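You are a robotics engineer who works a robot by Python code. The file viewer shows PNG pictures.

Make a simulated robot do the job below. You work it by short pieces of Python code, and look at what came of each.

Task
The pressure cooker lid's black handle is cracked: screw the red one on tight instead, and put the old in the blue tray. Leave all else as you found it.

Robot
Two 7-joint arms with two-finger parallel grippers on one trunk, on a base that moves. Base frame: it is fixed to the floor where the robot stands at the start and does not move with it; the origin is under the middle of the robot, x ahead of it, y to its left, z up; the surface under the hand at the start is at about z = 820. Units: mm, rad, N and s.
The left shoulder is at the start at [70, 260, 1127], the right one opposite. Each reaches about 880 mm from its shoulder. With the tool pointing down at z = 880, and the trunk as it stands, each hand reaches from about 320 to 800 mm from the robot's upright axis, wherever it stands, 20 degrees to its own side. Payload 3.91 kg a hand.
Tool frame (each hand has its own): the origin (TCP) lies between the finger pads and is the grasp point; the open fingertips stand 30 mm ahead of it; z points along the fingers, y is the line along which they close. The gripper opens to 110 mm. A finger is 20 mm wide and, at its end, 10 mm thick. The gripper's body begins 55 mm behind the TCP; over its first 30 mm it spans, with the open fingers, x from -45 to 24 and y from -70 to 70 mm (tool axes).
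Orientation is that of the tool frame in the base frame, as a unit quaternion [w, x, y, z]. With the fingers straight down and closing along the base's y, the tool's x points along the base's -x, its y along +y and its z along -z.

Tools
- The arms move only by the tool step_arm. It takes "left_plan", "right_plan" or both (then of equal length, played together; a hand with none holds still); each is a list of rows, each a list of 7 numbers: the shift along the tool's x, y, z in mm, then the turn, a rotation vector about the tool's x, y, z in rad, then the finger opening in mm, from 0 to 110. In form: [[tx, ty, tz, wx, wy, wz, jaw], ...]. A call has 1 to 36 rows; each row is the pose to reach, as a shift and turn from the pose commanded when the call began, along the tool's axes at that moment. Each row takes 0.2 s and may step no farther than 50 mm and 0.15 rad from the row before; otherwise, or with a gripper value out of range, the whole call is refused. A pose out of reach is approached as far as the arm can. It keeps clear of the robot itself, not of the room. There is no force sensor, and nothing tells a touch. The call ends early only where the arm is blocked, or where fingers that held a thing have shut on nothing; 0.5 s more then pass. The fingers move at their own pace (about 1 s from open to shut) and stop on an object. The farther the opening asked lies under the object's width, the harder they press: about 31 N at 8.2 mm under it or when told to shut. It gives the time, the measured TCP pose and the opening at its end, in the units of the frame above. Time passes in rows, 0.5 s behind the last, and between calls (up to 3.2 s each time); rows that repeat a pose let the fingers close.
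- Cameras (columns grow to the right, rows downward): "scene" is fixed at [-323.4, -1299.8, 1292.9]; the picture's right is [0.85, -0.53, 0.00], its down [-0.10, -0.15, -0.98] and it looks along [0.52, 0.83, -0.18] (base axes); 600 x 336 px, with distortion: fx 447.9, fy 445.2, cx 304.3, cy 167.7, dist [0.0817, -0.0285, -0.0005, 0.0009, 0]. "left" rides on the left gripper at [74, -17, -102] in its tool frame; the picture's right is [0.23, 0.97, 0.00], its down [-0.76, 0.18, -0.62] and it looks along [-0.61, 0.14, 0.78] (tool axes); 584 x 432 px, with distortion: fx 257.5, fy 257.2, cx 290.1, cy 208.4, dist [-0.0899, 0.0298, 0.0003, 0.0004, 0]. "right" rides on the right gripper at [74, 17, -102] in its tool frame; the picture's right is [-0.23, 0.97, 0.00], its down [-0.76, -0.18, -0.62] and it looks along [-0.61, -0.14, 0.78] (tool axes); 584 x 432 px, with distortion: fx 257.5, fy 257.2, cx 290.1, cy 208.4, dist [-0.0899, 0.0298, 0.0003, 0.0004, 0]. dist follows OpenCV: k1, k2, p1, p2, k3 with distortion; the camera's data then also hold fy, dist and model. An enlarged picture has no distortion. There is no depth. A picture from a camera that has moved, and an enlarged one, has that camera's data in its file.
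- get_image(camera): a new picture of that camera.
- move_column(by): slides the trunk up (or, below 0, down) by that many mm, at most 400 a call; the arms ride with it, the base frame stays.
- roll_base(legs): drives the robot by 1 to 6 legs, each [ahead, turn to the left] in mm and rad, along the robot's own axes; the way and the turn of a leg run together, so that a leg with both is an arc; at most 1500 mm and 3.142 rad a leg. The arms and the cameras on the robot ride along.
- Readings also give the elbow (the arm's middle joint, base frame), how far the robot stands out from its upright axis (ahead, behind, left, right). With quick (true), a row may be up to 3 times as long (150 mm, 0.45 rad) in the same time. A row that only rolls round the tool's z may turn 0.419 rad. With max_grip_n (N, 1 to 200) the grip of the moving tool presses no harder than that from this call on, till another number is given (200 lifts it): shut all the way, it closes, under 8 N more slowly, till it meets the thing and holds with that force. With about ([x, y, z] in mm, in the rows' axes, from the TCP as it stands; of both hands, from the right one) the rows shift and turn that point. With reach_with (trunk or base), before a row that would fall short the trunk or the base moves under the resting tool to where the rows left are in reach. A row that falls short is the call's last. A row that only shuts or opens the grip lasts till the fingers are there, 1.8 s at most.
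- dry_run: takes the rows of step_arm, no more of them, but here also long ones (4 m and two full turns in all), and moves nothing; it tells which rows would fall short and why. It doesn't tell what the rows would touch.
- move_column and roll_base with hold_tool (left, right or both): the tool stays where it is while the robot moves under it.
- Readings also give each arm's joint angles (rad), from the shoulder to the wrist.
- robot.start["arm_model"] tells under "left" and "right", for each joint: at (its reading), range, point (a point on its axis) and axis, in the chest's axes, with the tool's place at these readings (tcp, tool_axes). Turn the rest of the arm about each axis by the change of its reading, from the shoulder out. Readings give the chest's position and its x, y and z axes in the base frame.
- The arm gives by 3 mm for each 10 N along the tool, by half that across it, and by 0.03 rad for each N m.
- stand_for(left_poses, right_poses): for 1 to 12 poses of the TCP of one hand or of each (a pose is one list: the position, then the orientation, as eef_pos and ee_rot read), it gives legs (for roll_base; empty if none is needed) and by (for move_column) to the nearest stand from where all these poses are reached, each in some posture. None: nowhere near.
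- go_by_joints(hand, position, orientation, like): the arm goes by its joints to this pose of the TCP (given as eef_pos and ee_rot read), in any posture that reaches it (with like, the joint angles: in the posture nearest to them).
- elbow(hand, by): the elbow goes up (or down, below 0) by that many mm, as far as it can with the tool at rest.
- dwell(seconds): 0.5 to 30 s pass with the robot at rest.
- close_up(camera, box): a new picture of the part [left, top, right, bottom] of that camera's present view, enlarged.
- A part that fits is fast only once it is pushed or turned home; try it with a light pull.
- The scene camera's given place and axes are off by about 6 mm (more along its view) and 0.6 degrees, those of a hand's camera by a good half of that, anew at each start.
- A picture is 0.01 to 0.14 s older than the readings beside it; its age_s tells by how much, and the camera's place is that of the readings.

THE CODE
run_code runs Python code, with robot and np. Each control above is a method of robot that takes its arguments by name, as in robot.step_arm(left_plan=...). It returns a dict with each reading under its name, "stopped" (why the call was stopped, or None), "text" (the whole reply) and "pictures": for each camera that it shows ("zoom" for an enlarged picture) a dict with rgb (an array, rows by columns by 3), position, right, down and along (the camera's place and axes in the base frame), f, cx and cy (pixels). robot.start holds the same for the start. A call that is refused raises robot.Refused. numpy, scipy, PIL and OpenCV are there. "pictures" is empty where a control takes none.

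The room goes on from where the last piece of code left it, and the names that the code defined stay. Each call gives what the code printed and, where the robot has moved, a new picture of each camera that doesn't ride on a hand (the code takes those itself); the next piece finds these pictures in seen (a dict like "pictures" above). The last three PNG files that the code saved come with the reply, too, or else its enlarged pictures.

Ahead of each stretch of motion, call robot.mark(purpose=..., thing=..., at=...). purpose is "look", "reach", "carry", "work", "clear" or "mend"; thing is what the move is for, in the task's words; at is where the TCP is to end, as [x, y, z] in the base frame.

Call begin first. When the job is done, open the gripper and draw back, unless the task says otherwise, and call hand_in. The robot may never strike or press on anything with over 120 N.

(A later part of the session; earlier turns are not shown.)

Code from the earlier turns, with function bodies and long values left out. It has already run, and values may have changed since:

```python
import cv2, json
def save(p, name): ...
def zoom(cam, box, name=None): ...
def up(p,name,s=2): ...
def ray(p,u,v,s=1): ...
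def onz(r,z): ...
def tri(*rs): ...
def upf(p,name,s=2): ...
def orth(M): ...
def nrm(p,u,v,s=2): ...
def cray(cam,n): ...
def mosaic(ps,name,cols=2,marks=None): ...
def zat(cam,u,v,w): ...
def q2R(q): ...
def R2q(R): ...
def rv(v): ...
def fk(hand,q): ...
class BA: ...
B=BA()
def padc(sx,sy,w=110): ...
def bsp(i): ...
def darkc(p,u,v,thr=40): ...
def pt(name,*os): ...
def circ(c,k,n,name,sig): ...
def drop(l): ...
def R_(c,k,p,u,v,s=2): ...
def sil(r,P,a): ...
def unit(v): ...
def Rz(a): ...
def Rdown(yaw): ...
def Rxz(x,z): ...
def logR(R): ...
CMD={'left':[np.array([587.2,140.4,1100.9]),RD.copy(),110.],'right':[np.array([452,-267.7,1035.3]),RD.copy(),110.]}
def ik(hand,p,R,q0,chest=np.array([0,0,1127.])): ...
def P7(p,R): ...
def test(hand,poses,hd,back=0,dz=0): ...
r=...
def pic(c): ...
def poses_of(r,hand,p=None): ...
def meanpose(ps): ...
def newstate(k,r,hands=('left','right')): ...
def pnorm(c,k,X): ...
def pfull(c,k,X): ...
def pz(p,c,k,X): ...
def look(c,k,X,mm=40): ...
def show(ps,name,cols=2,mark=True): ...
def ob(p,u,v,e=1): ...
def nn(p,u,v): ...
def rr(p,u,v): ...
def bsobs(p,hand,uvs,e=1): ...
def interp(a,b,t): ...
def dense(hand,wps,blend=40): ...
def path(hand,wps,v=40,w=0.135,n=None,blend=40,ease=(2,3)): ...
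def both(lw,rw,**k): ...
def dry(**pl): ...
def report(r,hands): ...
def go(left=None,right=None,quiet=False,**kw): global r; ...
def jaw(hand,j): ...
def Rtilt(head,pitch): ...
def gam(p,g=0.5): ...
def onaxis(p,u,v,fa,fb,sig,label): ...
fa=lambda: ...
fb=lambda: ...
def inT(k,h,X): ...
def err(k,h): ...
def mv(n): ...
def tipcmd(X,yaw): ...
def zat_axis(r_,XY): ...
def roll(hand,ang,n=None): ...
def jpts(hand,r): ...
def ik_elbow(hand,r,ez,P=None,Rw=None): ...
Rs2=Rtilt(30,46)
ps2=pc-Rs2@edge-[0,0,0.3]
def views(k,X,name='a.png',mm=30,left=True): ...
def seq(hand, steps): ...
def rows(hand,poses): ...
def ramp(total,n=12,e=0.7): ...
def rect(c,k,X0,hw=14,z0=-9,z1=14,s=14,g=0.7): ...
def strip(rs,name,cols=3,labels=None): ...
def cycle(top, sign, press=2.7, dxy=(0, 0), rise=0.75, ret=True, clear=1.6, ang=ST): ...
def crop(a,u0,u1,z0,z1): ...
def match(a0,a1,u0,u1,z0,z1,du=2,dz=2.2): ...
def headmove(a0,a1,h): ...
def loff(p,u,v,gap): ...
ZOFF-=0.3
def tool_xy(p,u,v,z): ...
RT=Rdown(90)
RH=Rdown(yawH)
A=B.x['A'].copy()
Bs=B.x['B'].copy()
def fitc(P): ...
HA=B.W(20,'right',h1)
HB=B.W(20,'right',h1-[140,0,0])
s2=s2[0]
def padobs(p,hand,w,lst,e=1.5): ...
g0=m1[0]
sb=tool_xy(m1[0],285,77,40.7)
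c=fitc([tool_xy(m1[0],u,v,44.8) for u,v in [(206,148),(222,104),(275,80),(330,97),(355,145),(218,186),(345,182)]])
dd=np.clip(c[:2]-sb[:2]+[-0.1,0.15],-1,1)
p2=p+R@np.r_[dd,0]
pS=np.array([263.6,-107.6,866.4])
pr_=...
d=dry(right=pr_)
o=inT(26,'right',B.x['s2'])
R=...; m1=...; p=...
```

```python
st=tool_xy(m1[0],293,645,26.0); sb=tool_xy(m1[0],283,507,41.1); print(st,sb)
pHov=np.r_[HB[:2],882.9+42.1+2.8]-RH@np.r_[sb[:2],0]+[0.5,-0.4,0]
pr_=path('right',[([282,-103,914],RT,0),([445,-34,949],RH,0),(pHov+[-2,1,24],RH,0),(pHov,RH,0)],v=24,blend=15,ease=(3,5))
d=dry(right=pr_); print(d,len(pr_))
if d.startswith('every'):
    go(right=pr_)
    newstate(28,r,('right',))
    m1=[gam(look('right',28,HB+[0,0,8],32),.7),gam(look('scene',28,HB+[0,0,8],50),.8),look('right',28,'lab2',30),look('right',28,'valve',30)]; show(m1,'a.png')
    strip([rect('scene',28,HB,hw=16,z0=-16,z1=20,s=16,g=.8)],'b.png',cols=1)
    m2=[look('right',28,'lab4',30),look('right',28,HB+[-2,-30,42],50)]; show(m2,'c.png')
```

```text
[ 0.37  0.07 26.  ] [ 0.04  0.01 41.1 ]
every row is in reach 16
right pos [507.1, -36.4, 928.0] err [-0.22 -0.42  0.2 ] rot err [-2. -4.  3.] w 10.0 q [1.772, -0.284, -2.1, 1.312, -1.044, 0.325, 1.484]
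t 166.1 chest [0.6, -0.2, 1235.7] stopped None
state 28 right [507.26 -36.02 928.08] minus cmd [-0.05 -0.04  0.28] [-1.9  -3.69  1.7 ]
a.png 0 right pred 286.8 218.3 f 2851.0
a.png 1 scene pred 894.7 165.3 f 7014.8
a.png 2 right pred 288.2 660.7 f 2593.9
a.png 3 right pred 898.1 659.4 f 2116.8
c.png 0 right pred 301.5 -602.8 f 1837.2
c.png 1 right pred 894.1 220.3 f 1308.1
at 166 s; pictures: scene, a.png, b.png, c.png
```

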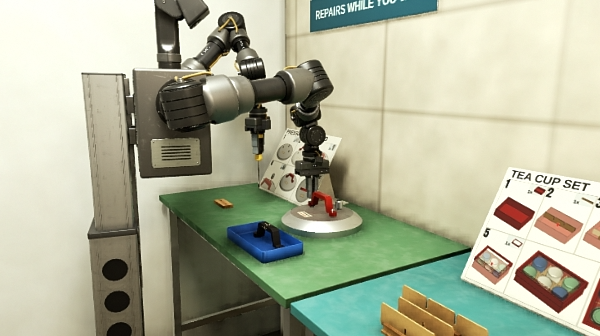

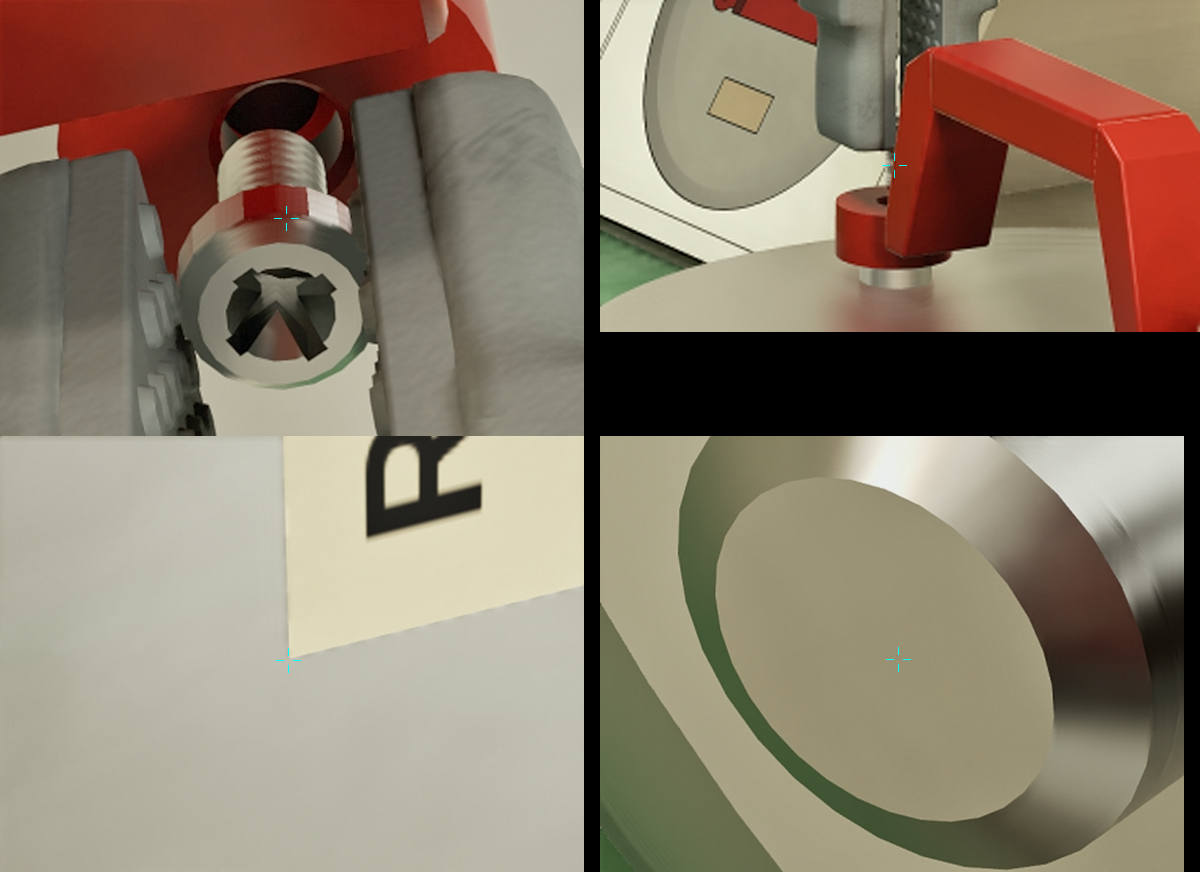

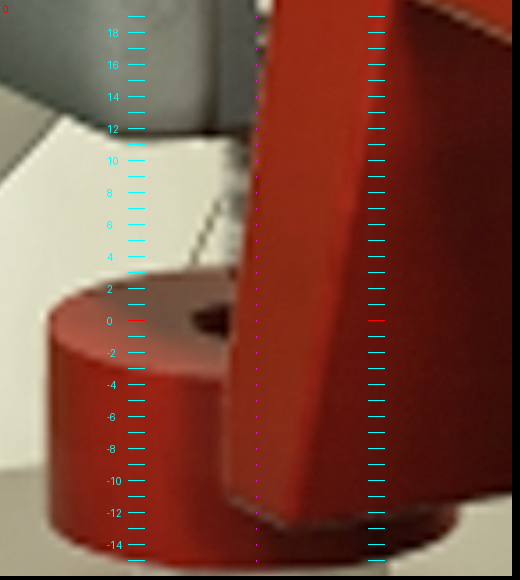

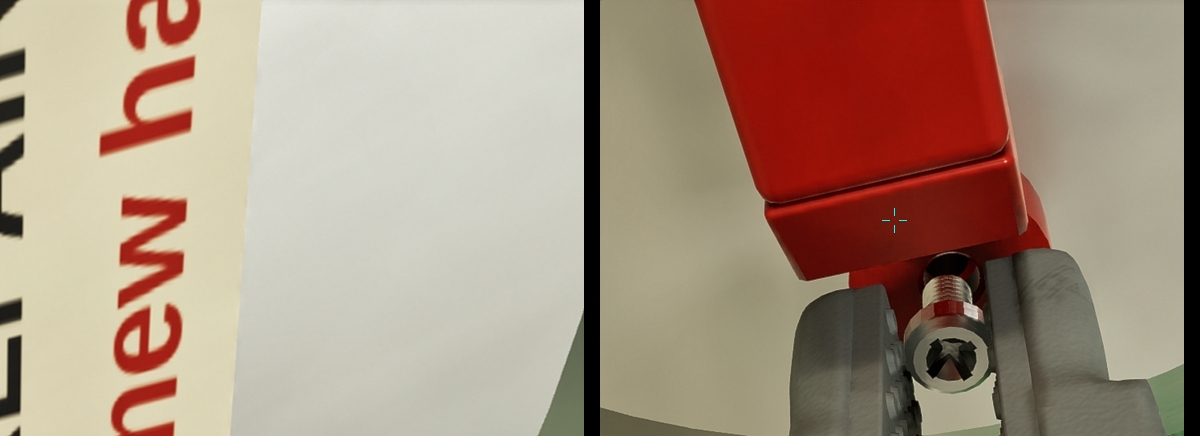

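```python
c=fitc([tool_xy(m1[0],u,v,45.1) for u,v in [(208,142),(222,100),(335,90),(355,135),(216,175),(345,178)]]); print(c,'B in tool',inT(28,'right',Bs))
dd=np.clip(c[:2]-sb[:2]+[-0.05,-0.15],-1,1); print(dd)
p,R,j=CMD['right']; p2=p+R@np.r_[dd,0]
go(right=[(np.r_[p2[:2],z],R,0) for z in (926.6,924.6,922.5,920.5,918.8,917.7)])
newstate(29,r,('right',))
m1=[gam(look('right',28,HB+[0,0,8],32),.7),gam(look('scene',29,HB+[0,0,8],50),.8)]; show(m1,'a.png',mark=False)
strip([rect('scene',29,Bs,hw=16,z0=-20,z1=12,s=16,g=.8),rect('scene',29,A,hw=16,z0=-20,z1=12,s=16,g=.8)],'b.png',cols=2)
```

```text
[0.01 0.75 4.36] B in tool [-0.59  0.28 41.25]
[-0.08  0.6 ]
right pos [506.6, -36.6, 916.7] err [-0.13 -0.75 -1.  ] rot err [-3. -3.  3.] w 10.1 q [1.752, -0.288, -2.11, 1.304, -1.038, 0.312, 1.48]
t 167.5 chest [0.5, -0.2, 1235.6] stopped None
state 29 right [506.33 -36.34 917.51] minus cmd [-0.4  -0.49 -0.19] [-2.81 -3.46  2.36]
at 168 s; pictures: scene, a.png, b.png
```

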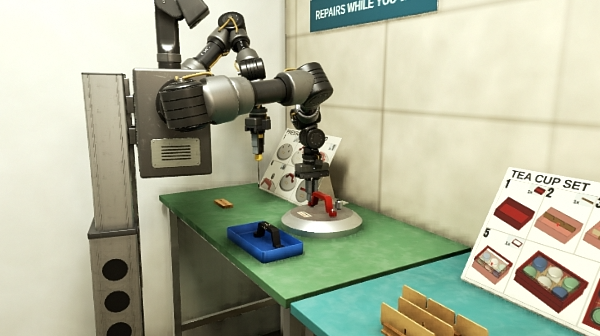

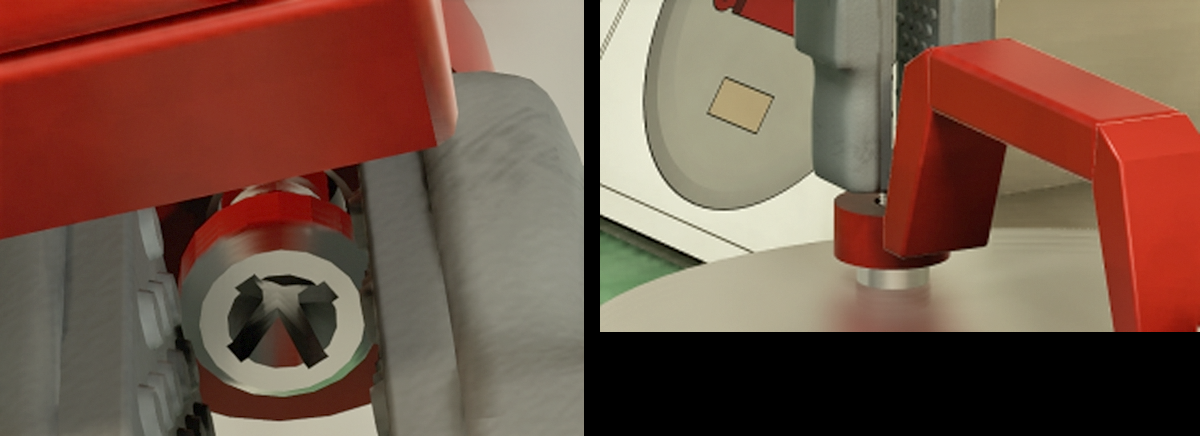

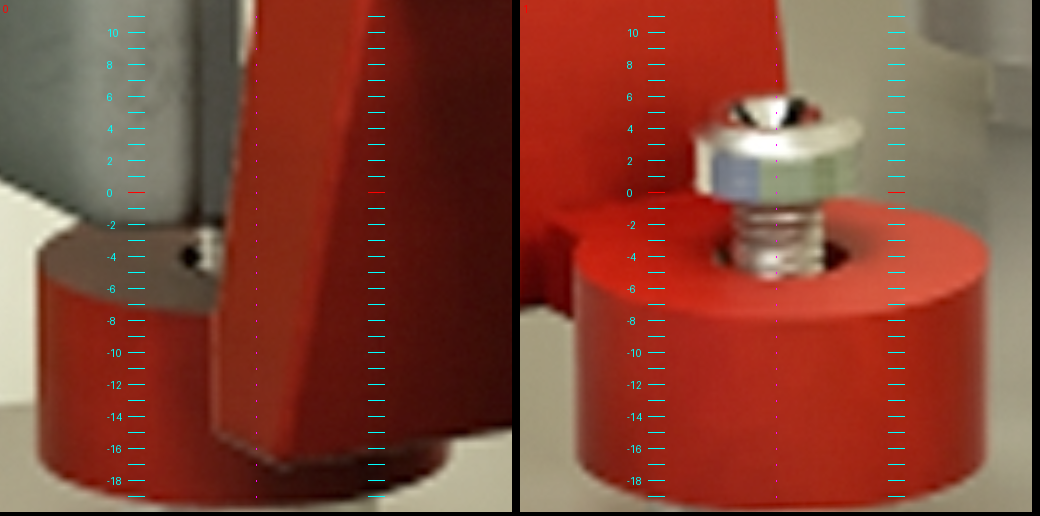

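```python
robot.mark(purpose='clear',thing='second screw',at=[506.,-35.,942.])
go(right=jaw('right',26))
m1=[gam(look('right',29,Bs+[0,0,5],20),.7)]; show(m1,'a.png')
def crossdir(P):
    P=np.array(P)[:,:2]; d=P-P.mean(0); z=((d[:,0]+1j*d[:,1])/np.linalg.norm(d,axis=1))**4; return np.degrees(np.angle(z.mean()))/4, abs(z.mean())
print('A cross',crossdir([B.W(25,'right',tool_xy(g0,u,v,25.6)) for u,v in [(256,178),(342,180),(249,250),(334,251)]]))
```

```text
right pos [506.9, -36.4, 916.4] err [ 0.17 -0.55 -1.3 ] rot err [-2. -4.  6.] w 25.9 q [1.751, -0.288, -2.11, 1.302, -1.037, 0.312, 1.478]
t 168.3 chest [0.6, -0.2, 1235.6] stopped None
a.png 0 right pred 296.8 218.7 f 3723.1
A cross (np.float64(24.777675019021817), np.float64(0.9992497164580825))
at 168 s; pictures: scene, a.png
```

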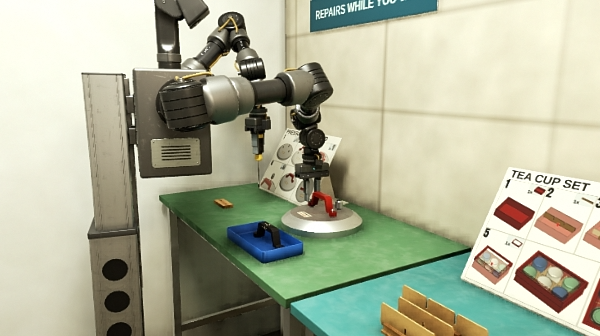

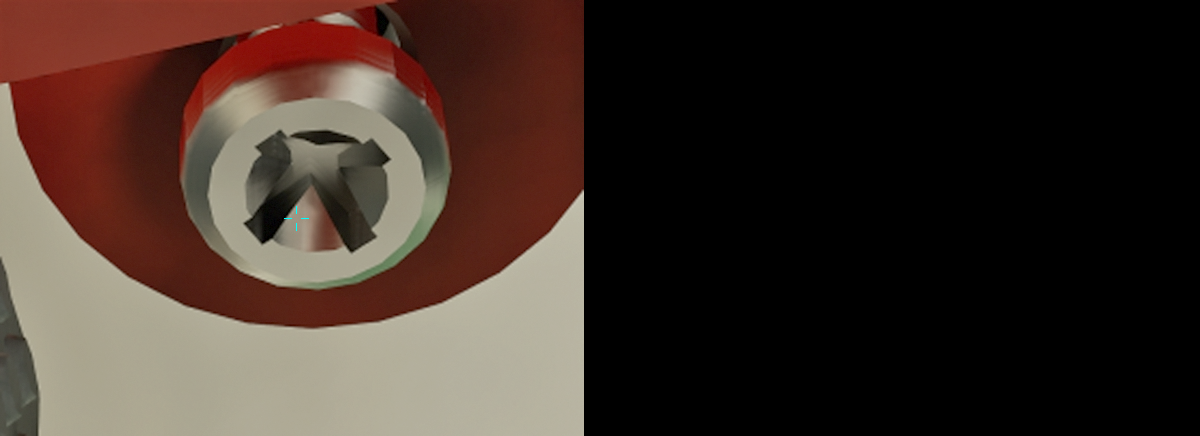

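```python
cB=crossdir([B.W(29,'right',tool_xy(m1[0],u,v,25.3)) for u,v in [(268,138),(381,149),(254,234),(365,245)]]); print(cB, B.W(29,'right',tool_xy(m1[0],317,190,25.3)))
def yawof(R): return np.degrees(np.arctan2(-R[1,0],-R[0,0]))
pL,RL,_=CMD['left']; print(yawof(RL))
RLB=RL@Rz(-np.radians(cB[0]+10.5-90-yawof(RL))); print(yawof(RLB))
p,R,j=CMD['right']
pr_=path('right',[(p+[0,1,26],R,26),([445,-45,945],interp((p,R,0),(p,Rs2,0),0.2)[1],30),(ps2+[-4,0,32],Rs2,56),(ps2+[0,0,5],Rs2,56)],v=28,w=0.13,blend=20,ease=(3,4))+[(ps2+[0,0,2.3],Rs2,56),(ps2,Rs2,56)]
pB=np.array([506.6,-36.1,891.9+4+ZOFF])
pl_=jaw('left',0)*6+path('left',[(pB+[-6,14,18],RLB,0),(pB,RLB,0)],n=len(pr_)-6,blend=15,ease=(2,5))
for (p,R,j),l in zip(pr_,pl_): print(p,'f1',p+R@[0,j/2+10,30],'f2',p+R@[0,-j/2-10,30],'L',l[0])
d=dry(left=pl_,right=pr_); print(d,len(pl_),len(pr_))
if d.startswith('every'):
    robot.mark(purpose='reach',thing='second screw in the red handle',at=[float(a) for a in pB.round(0)])
    go(left=pl_,right=pr_)
    newstate(30,r); m1=views(30,Bs+[0,0,5])
    strip([rect('right',11,Bs),rect('right',11,A),rect('scene',11,A)],'b.png')
```

```text
(np.float64(20.96888599256991), np.float64(0.99998743903523)) [505.97 -36.78 892.21]
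-55.20849802900686
-58.531189268032065
[506.73 -35.68 922.14] f1 [483.8  -33.89 892.14] f2 [529.66 -37.47 892.14] L [ 400.  160. 1065.]
[505.93 -35.3  935.38] f1 [483.02 -33.4  905.36] f2 [528.92 -37.1  905.4 ] L [ 400.  160. 1065.]
[487.11 -38.08 944.11] f1 [464.55 -33.59 913.62] f2 [511.37 -40.04 914.68] L [ 400.  160. 1065.]
[460.82 -42.56 944.62] f1 [439.04 -34.35 913.65] f2 [486.84 -44.99 916.01] L [ 400.  160. 1065.]
[445.45 -50.74 943.28] f1 [424.65 -38.03 912.02] f2 [473.75 -54.15 915.74] L [ 400.  160. 1065.]
[438.72 -60.55 940.86] f1 [419.2  -43.23 909.63] f2 [469.29 -65.43 914.44] L [ 400.  160. 1065.]
[434.52 -70.83 938.12] f1 [416.71 -48.88 907.28] f2 [467.13 -77.63 912.82] L [ 403.7   153.29 1065.29]
[430.34 -81.11 935.38] f1 [414.74 -54.62 905.32] f2 [464.67 -90.24 911.15] L [ 414.82  133.18 1066.16]
[426.17 -91.4  932.64] f1 [413.23 -60.52 903.78] f2 [ 461.84 -103.2   909.36] L [ 429.64  106.36 1067.32]
[ 422.   -101.68  929.9 ] f1 [412.18 -66.66 902.68] f2 [ 458.59 -116.44  907.4 ] L [ 444.45   79.53 1068.48]
[ 417.84 -111.97  927.06] f1 [411.55 -73.13 901.93] f2 [ 454.93 -129.92  905.13] L [ 459.27   52.71 1069.64]
[ 414.59 -120.97  921.93] f1 [411.69 -79.12 899.01] f2 [ 451.75 -141.83  900.29] L [ 474.09   25.89 1070.8 ]
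[ 414.23 -125.87  909.66] f1 [413.27 -82.54 888.08] f2 [ 451.27 -148.35  888.08] L [ 487.43    1.75 1071.84]
[ 415.69 -125.87  899.76] f1 [414.74 -82.54 878.18] f2 [ 452.74 -148.35  878.18] L [ 497.7   -17.03 1071.62]
[ 416.18 -125.87  896.46] f1 [415.23 -82.54 874.88] f2 [ 453.23 -148.35  874.88] L [ 503.47  -28.81 1064.23]
[ 416.18 -125.87  893.76] f1 [415.23 -82.54 872.18] f2 [ 453.23 -148.35  872.18] L [ 505.82  -34.28 1057.21]
[ 416.18 -125.87  891.46] f1 [415.23 -82.54 869.88] f2 [ 453.23 -148.35  869.88] L [ 506.6   -36.1  1054.87]
every row is in reach 17 17
left pos [508.1, -37.2, 1055.3] err [ 1.5  -1.1   0.43] rot err [7. 0. 7.] w 29.2 q [2.15, 0.099, -2.187, 1.794, -0.916, 0.449, 2.443]
right pos [415.1, -126.1, 893.3] err [-1.08 -0.23  1.84] rot err [ 1. -4. -0.] w 54.5 q [1.372, 0.405, -1.974, 2.224, -0.564, -1.014, 2.101]
t 172.1 chest [-0.1, -0.3, 1236.2] stopped None
state 30 left [ 507.3   -36.34 1055.03] minus cmd [ 0.7  -0.24  0.16] [7.17 2.12 6.43]
state 30 right [ 415.36 -126.18  893.49] minus cmd [-0.82 -0.31  2.03] [ 1.71 -4.11 -0.02]
at 172 s; pictures: scene, a.png, b.png
```

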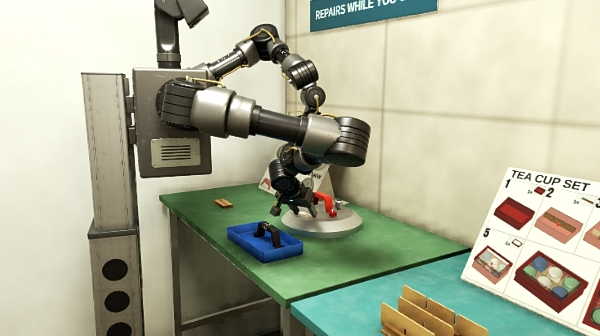

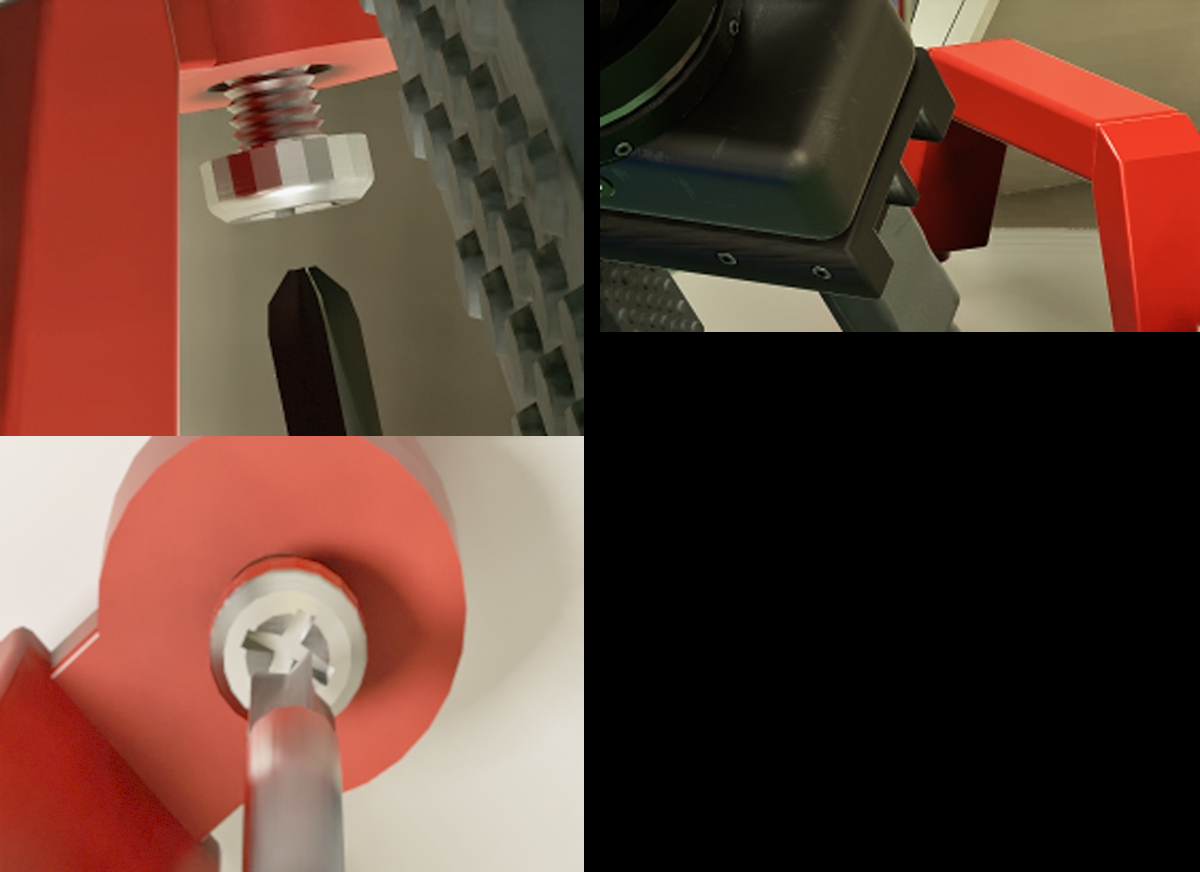

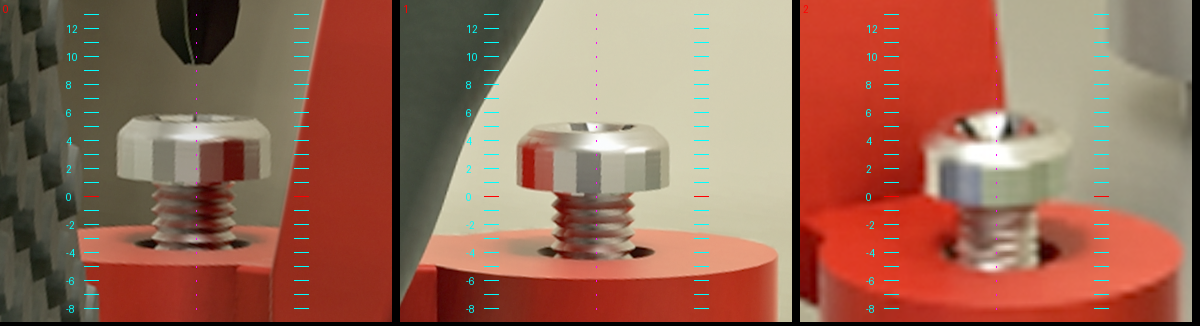

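```python
dxy=loff(m1[2],287,654,3.9); print('move',dxy)
if np.linalg.norm(dxy)<1.5:
    S=[rect('right',11,Bs)]
    pl_=cycle(Bs[2]+5,+1,press=2.8,clear=2.3,dxy=dxy)
    pl_=[(np.r_[pl_[0][0][:2],Bs[2]+5+1+ZOFF],pl_[0][1],0)]+pl_
    d=dry(left=pl_); print(d)
    if d.startswith('every'):
        robot.mark(purpose='work',thing='second screw in the red handle',at=[float(a) for a in pl_[2][0].round(0)])
        go(left=pl_); newstate(31,r,('left',))
        S.append(rect('right',11,Bs)); strip(S,'a.png'); m1=[gam(look('left',31,Bs+[0,0,4.3],30))]; show(m1,'b.png',mark=False)
        print(match(S[0],S[1],-5.8,5.5,0.8,6))
```

```text
move [-0.4  -0.19]
every row is in reach
left pos [506.0, -36.7, 1052.7] err [-0.2  -0.41  0.36] rot err [ 9. -1. -2.] w 29.2 q [2.0, 0.168, -1.944, 1.765, -1.199, 0.358, 2.356]
t 178.4 chest [0.2, -0.1, 1235.8] stopped None
state 31 left [ 506.36  -36.19 1052.48] minus cmd [0.15 0.1  0.14] [ 7.69  0.72 -2.2 ]
[ 0.14 -0.8   0.93]
at 178 s; pictures: scene, a.png, b.png
```

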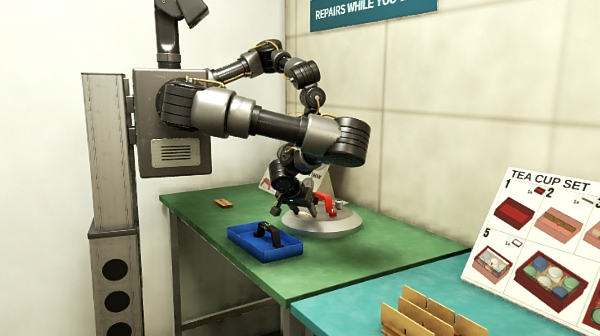

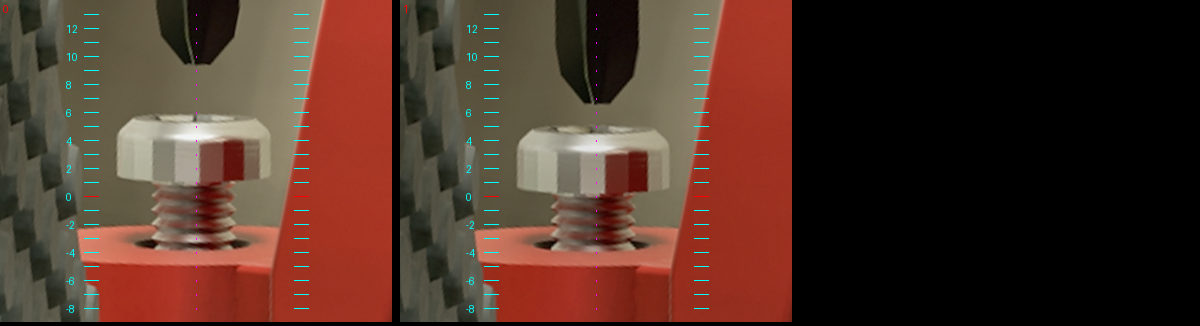

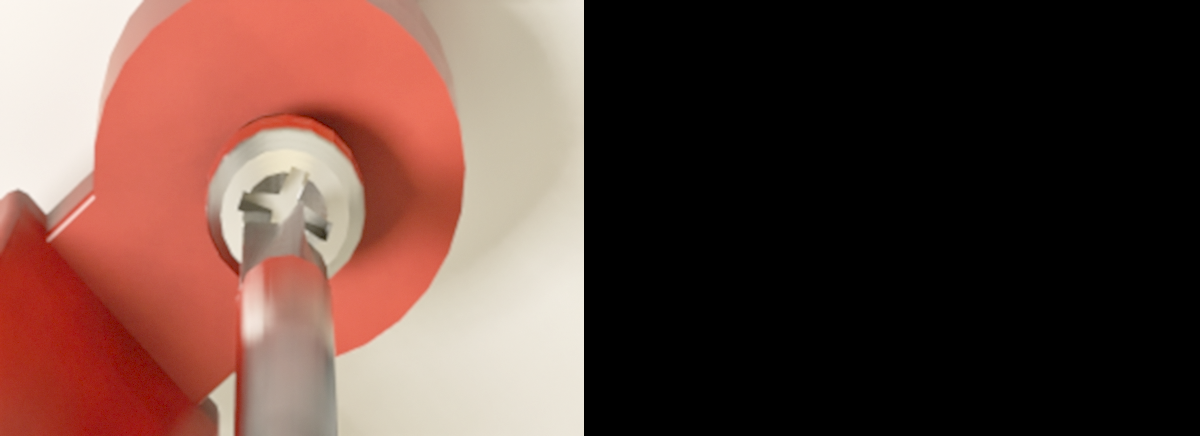

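```python
dxy=loff(m1[0],284,215,2.0); print('move',dxy)
h=4.25; S=S[-1:]
for i in range(5):
    go(left=cycle(Bs[2]+h,+1,press=3.0,clear=2.3,dxy=dxy*0.6 if i==0 else (0,0)),quiet=True)
    S.append(rect('right',11,Bs))
    m=match(S[-2],S[-1],-5.8,5.5,h-3.8,h+1.0); h+=m[1]; print(i,m,round(h,2),r['left_joint angles'])
    if abs(m[1]+0.75)>0.2 or abs(m[0])>0.35 or m[2]<0.7: break
strip(S,'a.png')
```

```text
move [-0.01 -0.13]
0 [ 0.14 -0.66  0.99] 3.59 [1.979, 0.175, -1.911, 1.758, -1.234, 0.346, 2.346]
1 [ 0.   -0.8   0.99] 2.79 [1.984, 0.173, -1.922, 1.763, -1.223, 0.344, 2.353]
2 [ 0.   -0.8   0.99] 1.99 [1.995, 0.168, -1.944, 1.765, -1.199, 0.353, 2.361]
3 [-0.07 -0.73  0.99] 1.26 [1.979, 0.175, -1.916, 1.763, -1.227, 0.34, 2.351]
4 [ 0.07 -0.73  0.98] 0.54 [1.986, 0.173, -1.93, 1.766, -1.213, 0.34, 2.358]
at 209 s; pictures: scene, a.png
```

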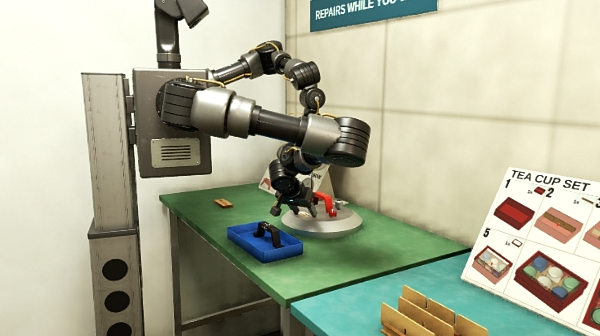

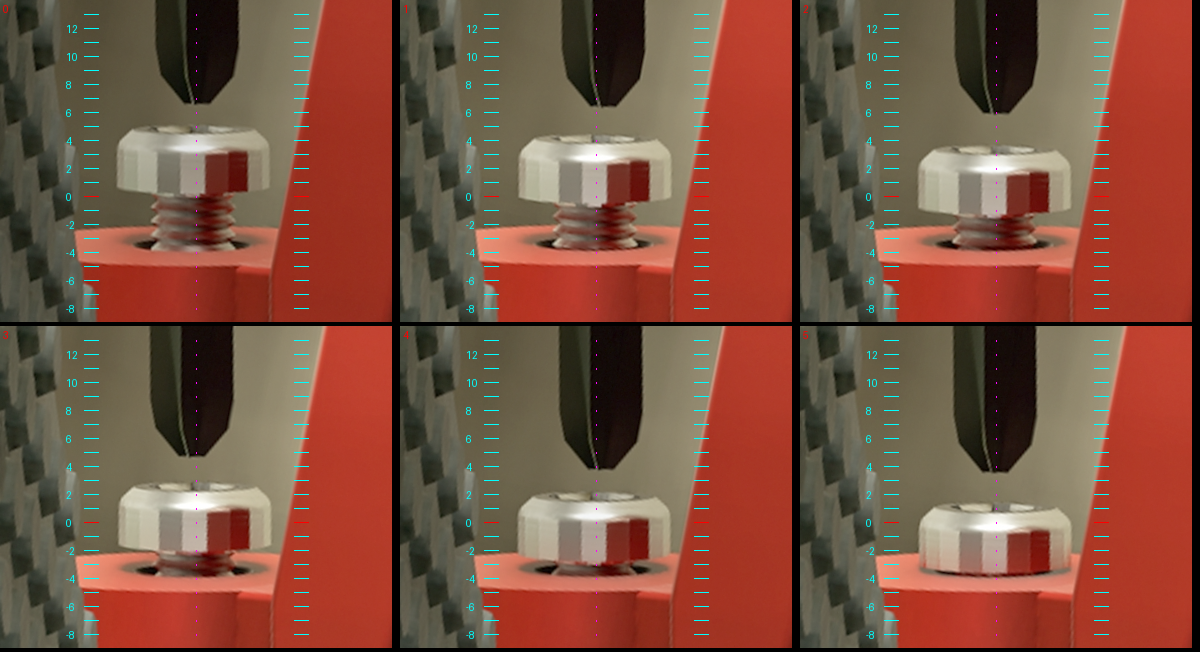

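```python
p,R,j=CMD['left']; xyB=p[:2].copy(); SB=S[-1]
RLA=R@Rz(-np.radians(24.8+10.5-90-yawof(R))); print(yawof(RLA))
pA=np.array([495.3,-175.8,891.9+4+ZOFF+0.5]); zc=950+ZOFF
pl_=path('left',[(np.r_[p[:2],zc],R,0),(np.r_[pA[:2],zc],RLA,0),(pA,RLA,0)],v=28,blend=25,ease=(2,4))
d=dry(left=pl_); print(d)
if d.startswith('every'):
    robot.mark(purpose='reach',thing='first screw in the red handle',at=[float(a) for a in pA.round(0)])
    go(left=pl_)
    newstate(32,r); m1=views(32,A+[0,0,5])
    strip([rect('right',11,A),rect('scene',11,A),rect('right',11,Bs)],'b.png')
```

```text
-54.69991337956962
every row is in reach
left pos [495.9, -174.5, 1054.2] err [ 0.6   1.3  -1.17] rot err [2. 1. 1.] w 29.2 q [2.0, -0.215, -1.997, 1.321, -1.159, 0.529, 2.4]
t 211.7 chest [0.0, 0.9, 1235.4] stopped None
state 32 left [ 495.88 -174.47 1054.71] minus cmd [ 0.58  1.33 -0.66] [2.54 1.24 0.89]
state 32 right [ 415.72 -126.06  893.53] minus cmd [-0.46 -0.19  2.07] [ 2.38 -4.28  0.81]
at 212 s; pictures: scene, a.png, b.png
```

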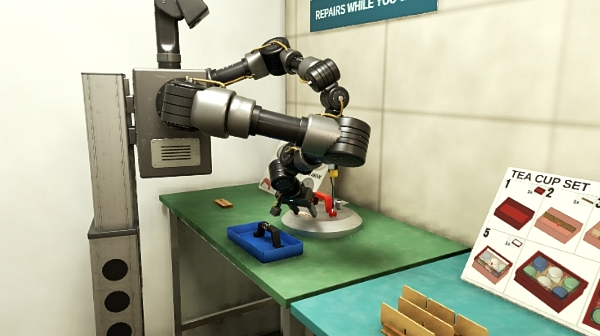

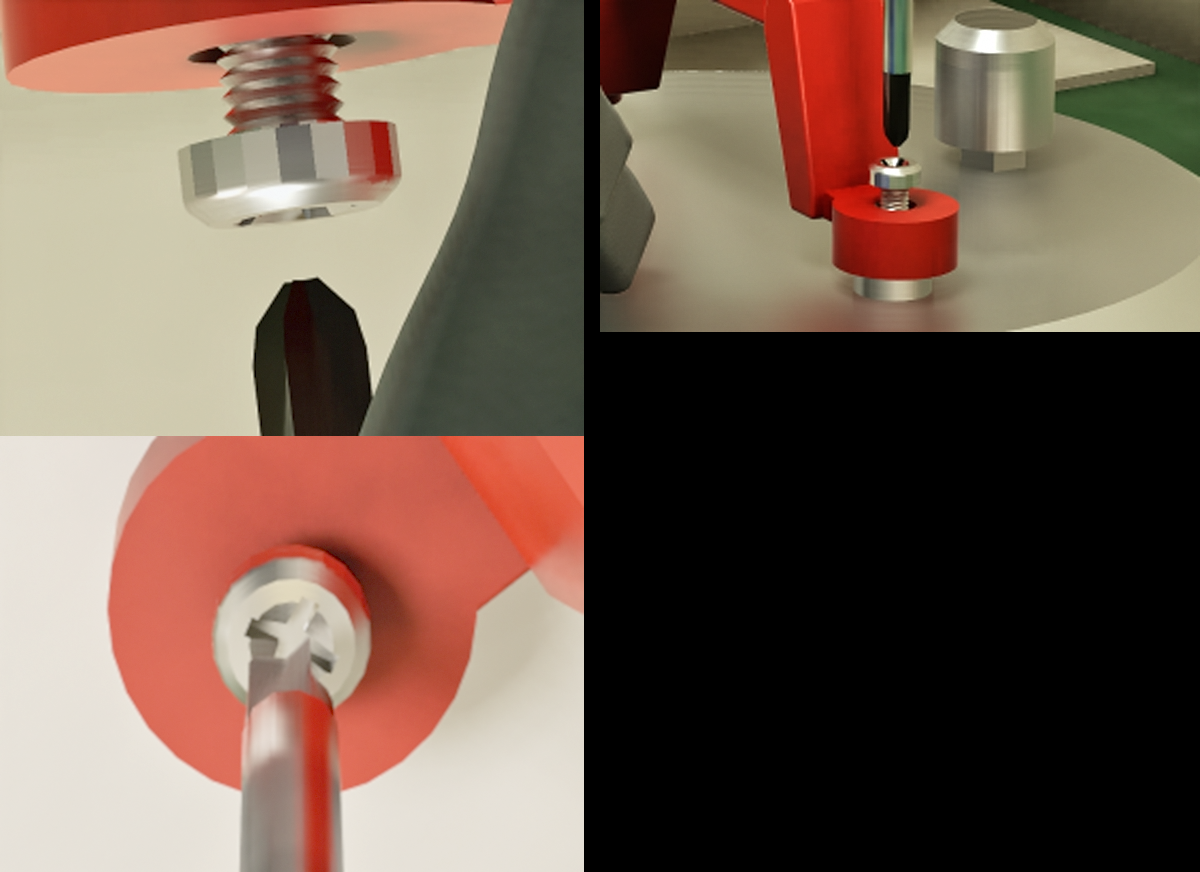

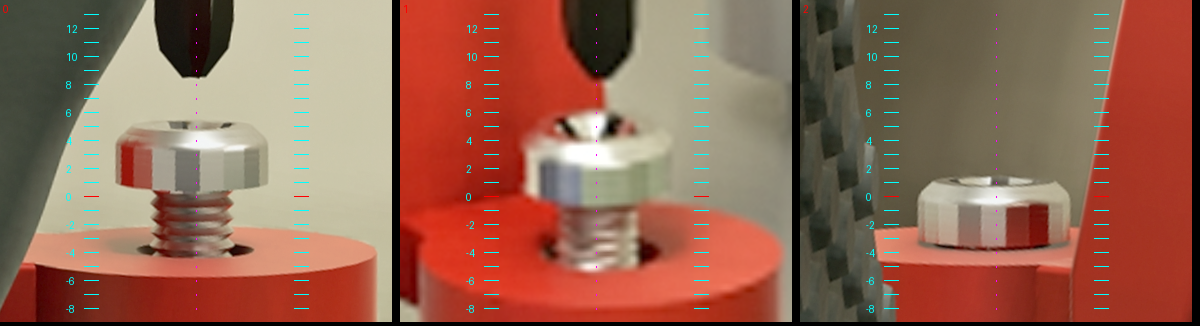

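```python
ZOFFB=ZOFF; ZOFF=159.85
dxy=loff(m1[2],290,647,3.4); print('move',dxy)
h=5.0; S=[rect('right',11,A)]
pl_=cycle(A[2]+h,+1,press=2.8,clear=2.0,dxy=dxy); pl_=[(np.r_[pl_[0][0][:2],A[2]+h+1+ZOFF],pl_[0][1],0)]+pl_
d=dry(left=pl_); print(d)
if np.linalg.norm(dxy)<1.2 and d.startswith('every'):
    robot.mark(purpose='work',thing='first screw in the red handle',at=[495.,-176.,1044.])
    for i in range(6):
        go(left=pl_ if i==0 else cycle(A[2]+h,+1,press=3.0,clear=2.0),quiet=True)
        S.append(rect('right',11,A))
        m=match(S[-2],S[-1],-6.2,5.8,h-4.4,h+0.6); h+=m[1]; print(i,m,round(h,2),r['left_joint angles'])
        if abs(m[1]+0.75)>0.2 or abs(m[0])>0.45 or m[2]<0.7: break
    strip(S,'a.png')
    newstate(33,r,('left',)); m1=[gam(look('left',33,A+[0,0,h],30))]; show(m1,'b.png',mark=False)
```

```text
move [ 0.06 -0.28]
every row is in reach
0 [ 0.07 -0.8   0.91] 4.2 [1.969, -0.209, -1.95, 1.3, -1.22, 0.494, 2.367]
1 [ 0.07 -0.8   0.99] 3.4 [1.957, -0.211, -1.936, 1.293, -1.243, 0.478, 2.354]
2 [ 0.   -0.73  0.99] 2.67 [1.963, -0.213, -1.948, 1.295, -1.227, 0.49, 2.363]
3 [ 0.   -0.8   0.99] 1.87 [1.96, -0.215, -1.946, 1.295, -1.23, 0.485, 2.363]
4 [-0.07 -0.66  0.99] 1.21 [1.96, -0.211, -1.946, 1.302, -1.223, 0.482, 2.365]
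5 [ 0.   -0.8   0.97] 0.41 [1.953, -0.209, -1.937, 1.297, -1.237, 0.473, 2.36]
state 33 left [ 495.82 -175.24 1049.33] minus cmd [0.47 0.83 0.11] [ 4.99 -1.53  1.22]
at 248 s; pictures: scene, a.png, b.png
```

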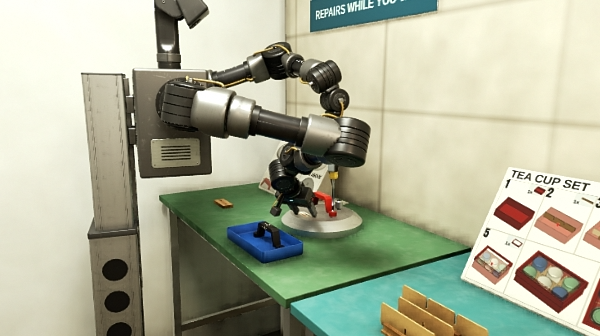

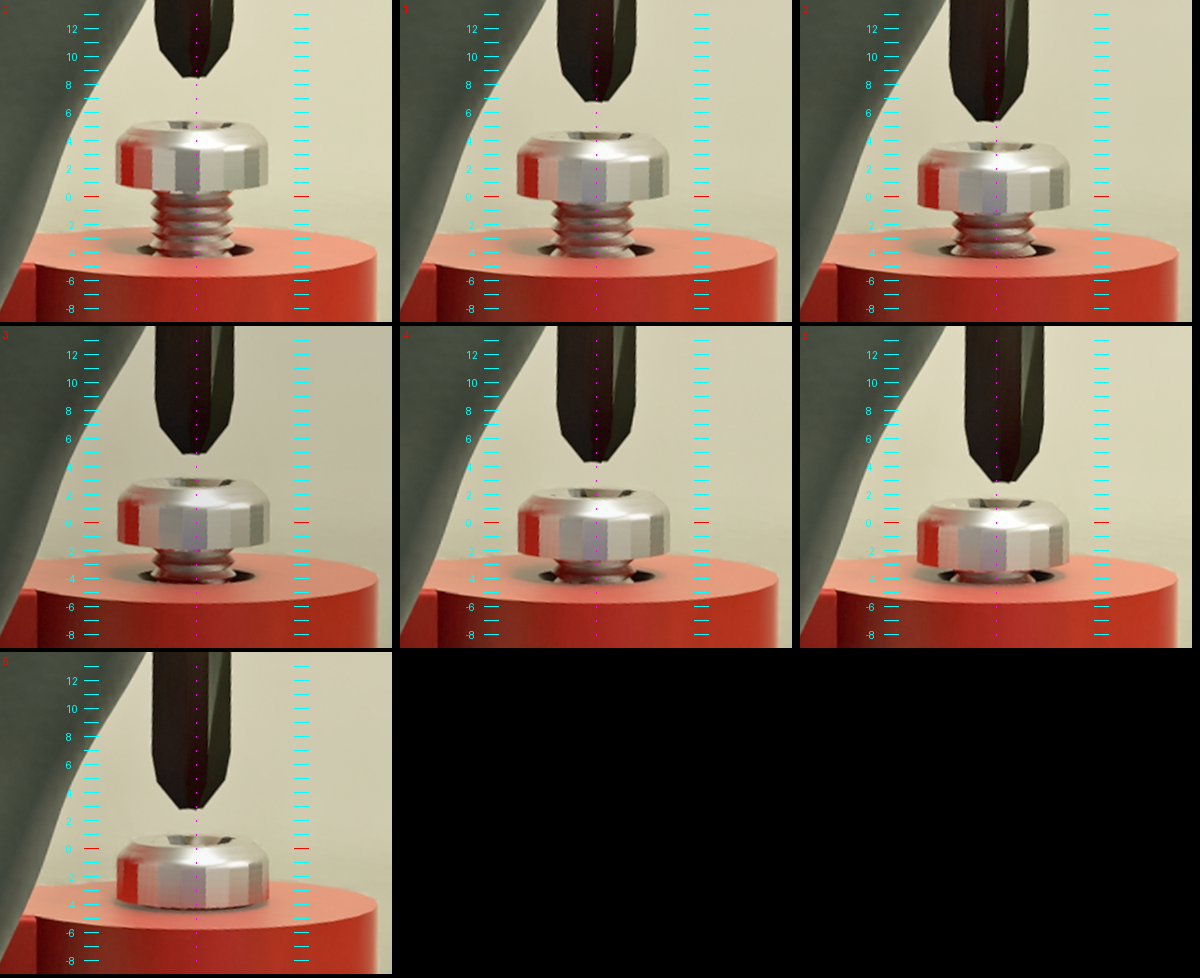

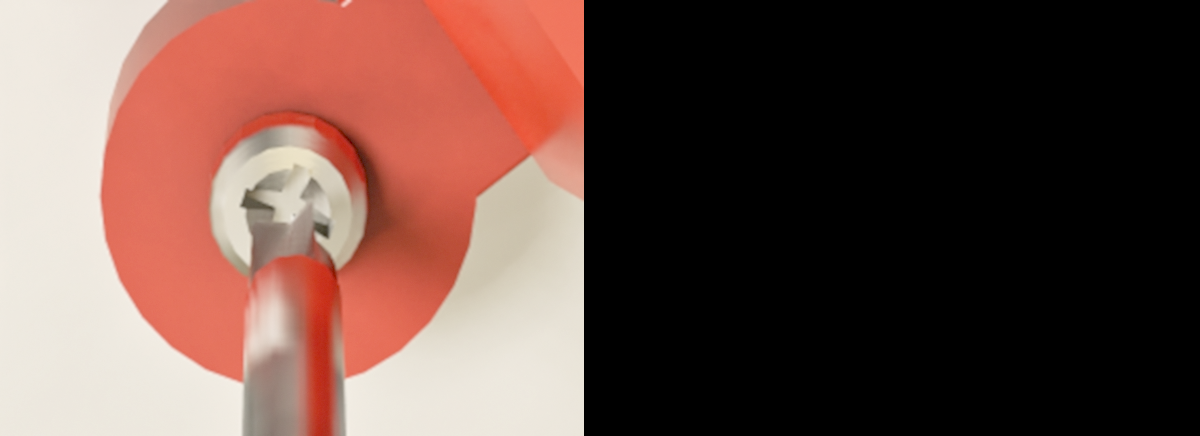

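```python
def windup():
    ps_=poses_of(r,'left',pic('left')); P,Q=meanpose(ps_); return P-CMD['left'][0], logR(Q@CMD['left'][1].T)*1000, [round(float(logR(q@CMD['left'][1].T)[2]*1000),1) for _,q in ps_]
def tipcam(): 
    p=zoom('left',[281,98,301,113]); p['c']='left'; return gam(p,.8)
def hcam(): return zoom('left',[230,120,360,270])
p,R,j=CMD['left']; zs=A[2]+0.2-2.6+ZOFF-5.7
pl_=[(np.r_[p[:2],A[2]+0.5-2.2+ZOFF],R,j),(np.r_[p[:2],zs+2],R,j),(np.r_[p[:2],zs],R,j)]+[(np.r_[p[:2],zs],R@Rz(a),j) for a in (0.25,0.62,1.0,1.4,1.8,2.15,2.45,2.7,2.85)]
ref=rect('right',11,Bs); H0=hcam()
go(left=pl_); turned=2.85
print(np.degrees(turned),windup(),match(ref,rect('right',11,Bs),-6,6,-5,1.5))
TT=[tipcam()]; S=[rect('right',11,A)]
show(TT+[H0],'a.png'); strip(S,'b.png')
```

```text
left pos [495.3, -174.8, 1043.9] err [-0.06  1.28  5.24] rot err [5. 1. 8.] w 29.2 q [2.061, -0.251, -2.157, 1.367, -0.949, 0.599, -0.337]
t 251.1 chest [-1.7, 1.8, 1238.0] stopped None
163.29297161228462 (array([-0.43,  1.63,  5.61]), array([5.39, 0.01, 5.67]), [7.6, 4.2, 5.2]) [-0.07 -0.09  0.99]
at 251 s; pictures: scene, a.png, b.png
```

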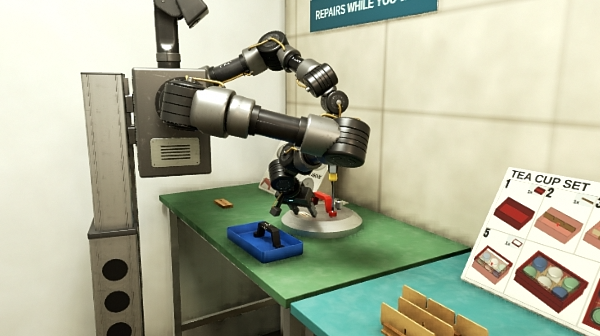

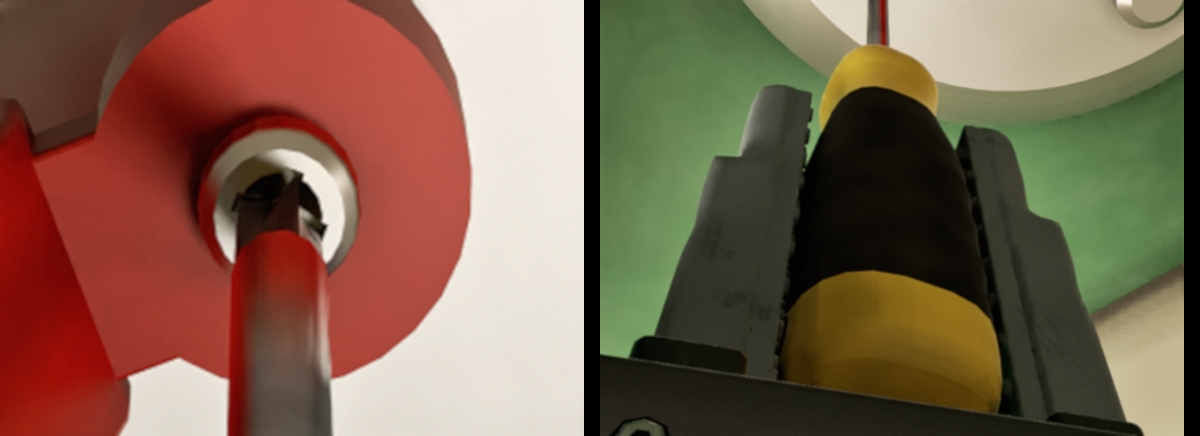

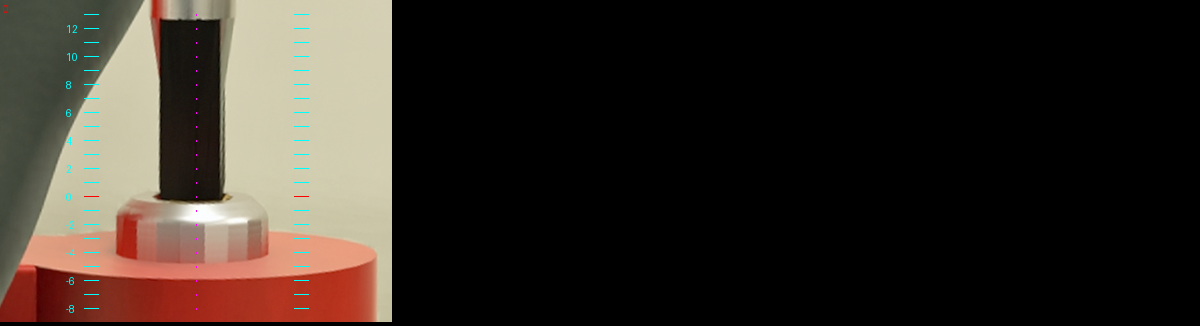

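```python
def diffc(a,b):
    x=a['rgb'][165:250,228:335].astype(np.float32).mean(2); y=b['rgb'][150:265,213:350].astype(np.float32).mean(2); return float(cv2.matchTemplate(y,x,cv2.TM_CCOEFF_NORMED).max())
def tighten(n,step,other,Xs):
    global turned
    for i in range(n):
        go(left=seq('left',[(0,step/2),(0,step)]),quiet=True); turned+=step
        w=windup(); m=match(ref,rect('right',11,other),-6,6,-5,1.5,du=6); TT.append(tipcam()); S.append(rect('right',11,Xs)); c=diffc(TT[-2],TT[-1])
        print(round(np.degrees(turned)),w,m,'w',r['left_width'],'sim',round(c,2))
        if w[1][2]>11 or abs(m[0])>0.8 or c<0.8: break
tighten(2,0.22,Bs,A)
show(TT+[hcam()],'a.png'); strip(S,'b.png')
```

```text
176 (array([-0.28,  1.83,  5.36]), array([ 6.21, -0.46,  6.16]), [5.0, 6.5, 6.9]) [-0.07 -0.09  0.99] w 29.2 sim 0.97
189 (array([0.27, 0.99, 5.01]), array([9.03, 0.57, 6.84]), [6.5, 6.3, 7.8]) [-0.14 -0.09  0.99] w 29.2 sim 0.97
at 253 s; pictures: scene, a.png, b.png
```

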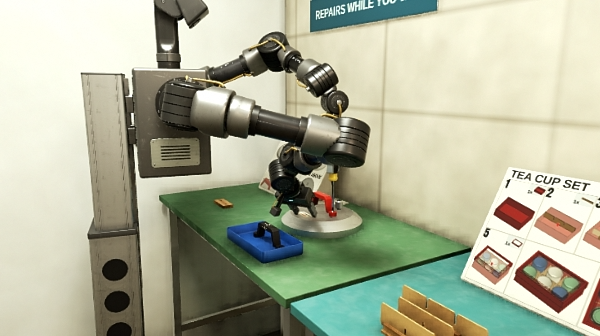

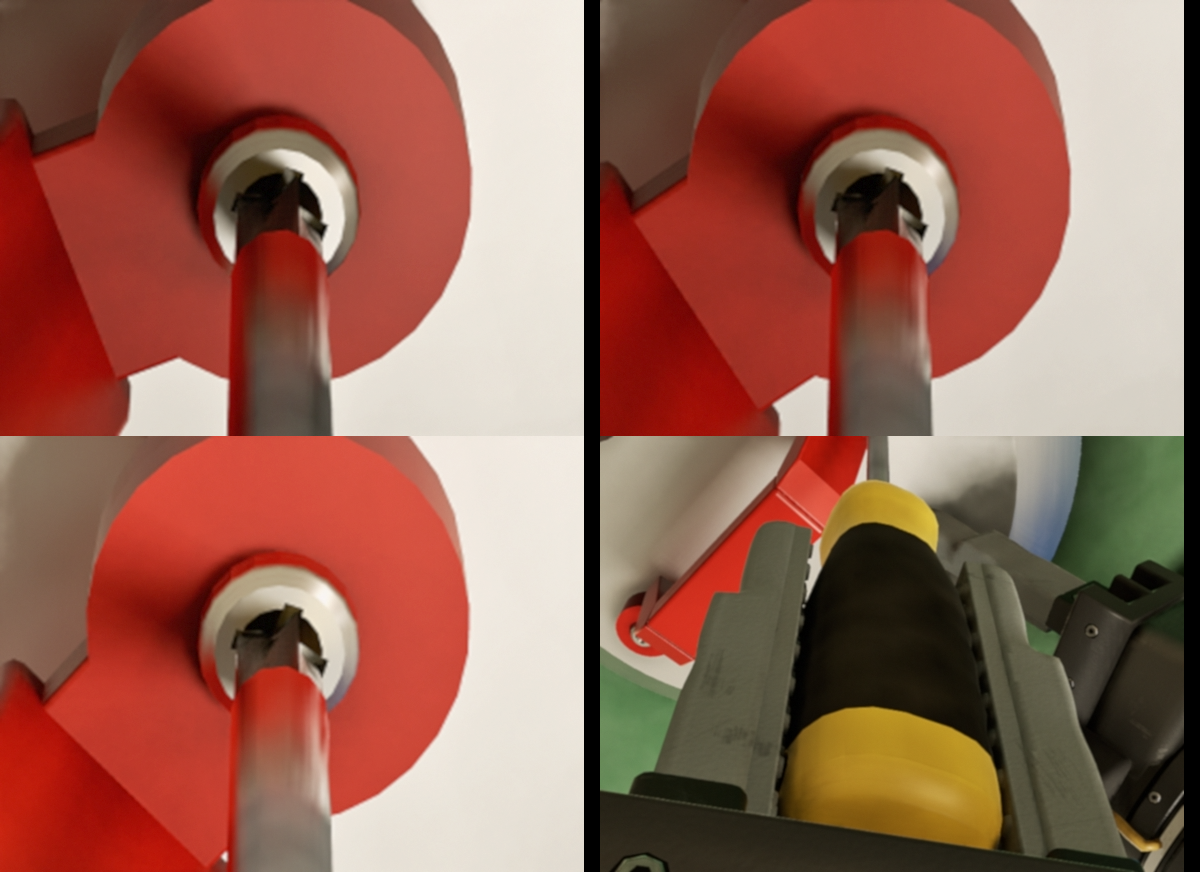

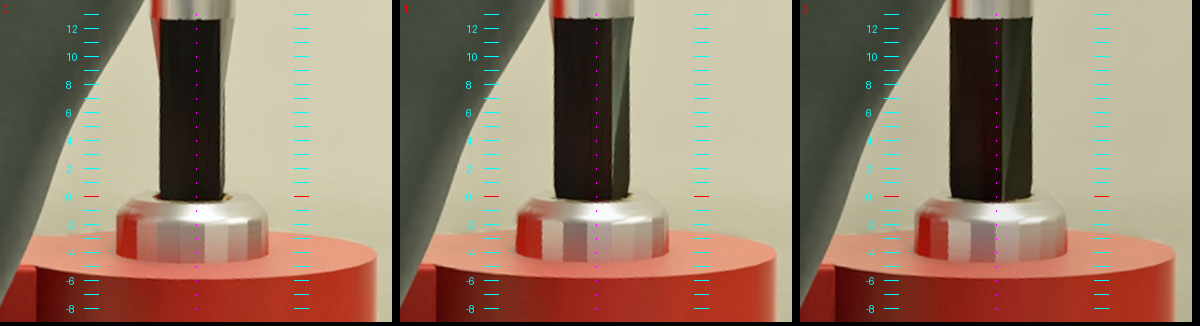

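```python
tighten(1,0.22,Bs,A)
show(TT[-3:]+[hcam()],'a.png'); strip(S[-3:],'b.png')
```

```text
201 (array([0.42, 0.52, 5.38]), array([10.92, -1.51, 10.69]), [10.5, 10.6, 11.0]) [-0.07 -0.09  0.99] w 29.2 sim 0.98
at 254 s; pictures: scene, a.png, b.png
```

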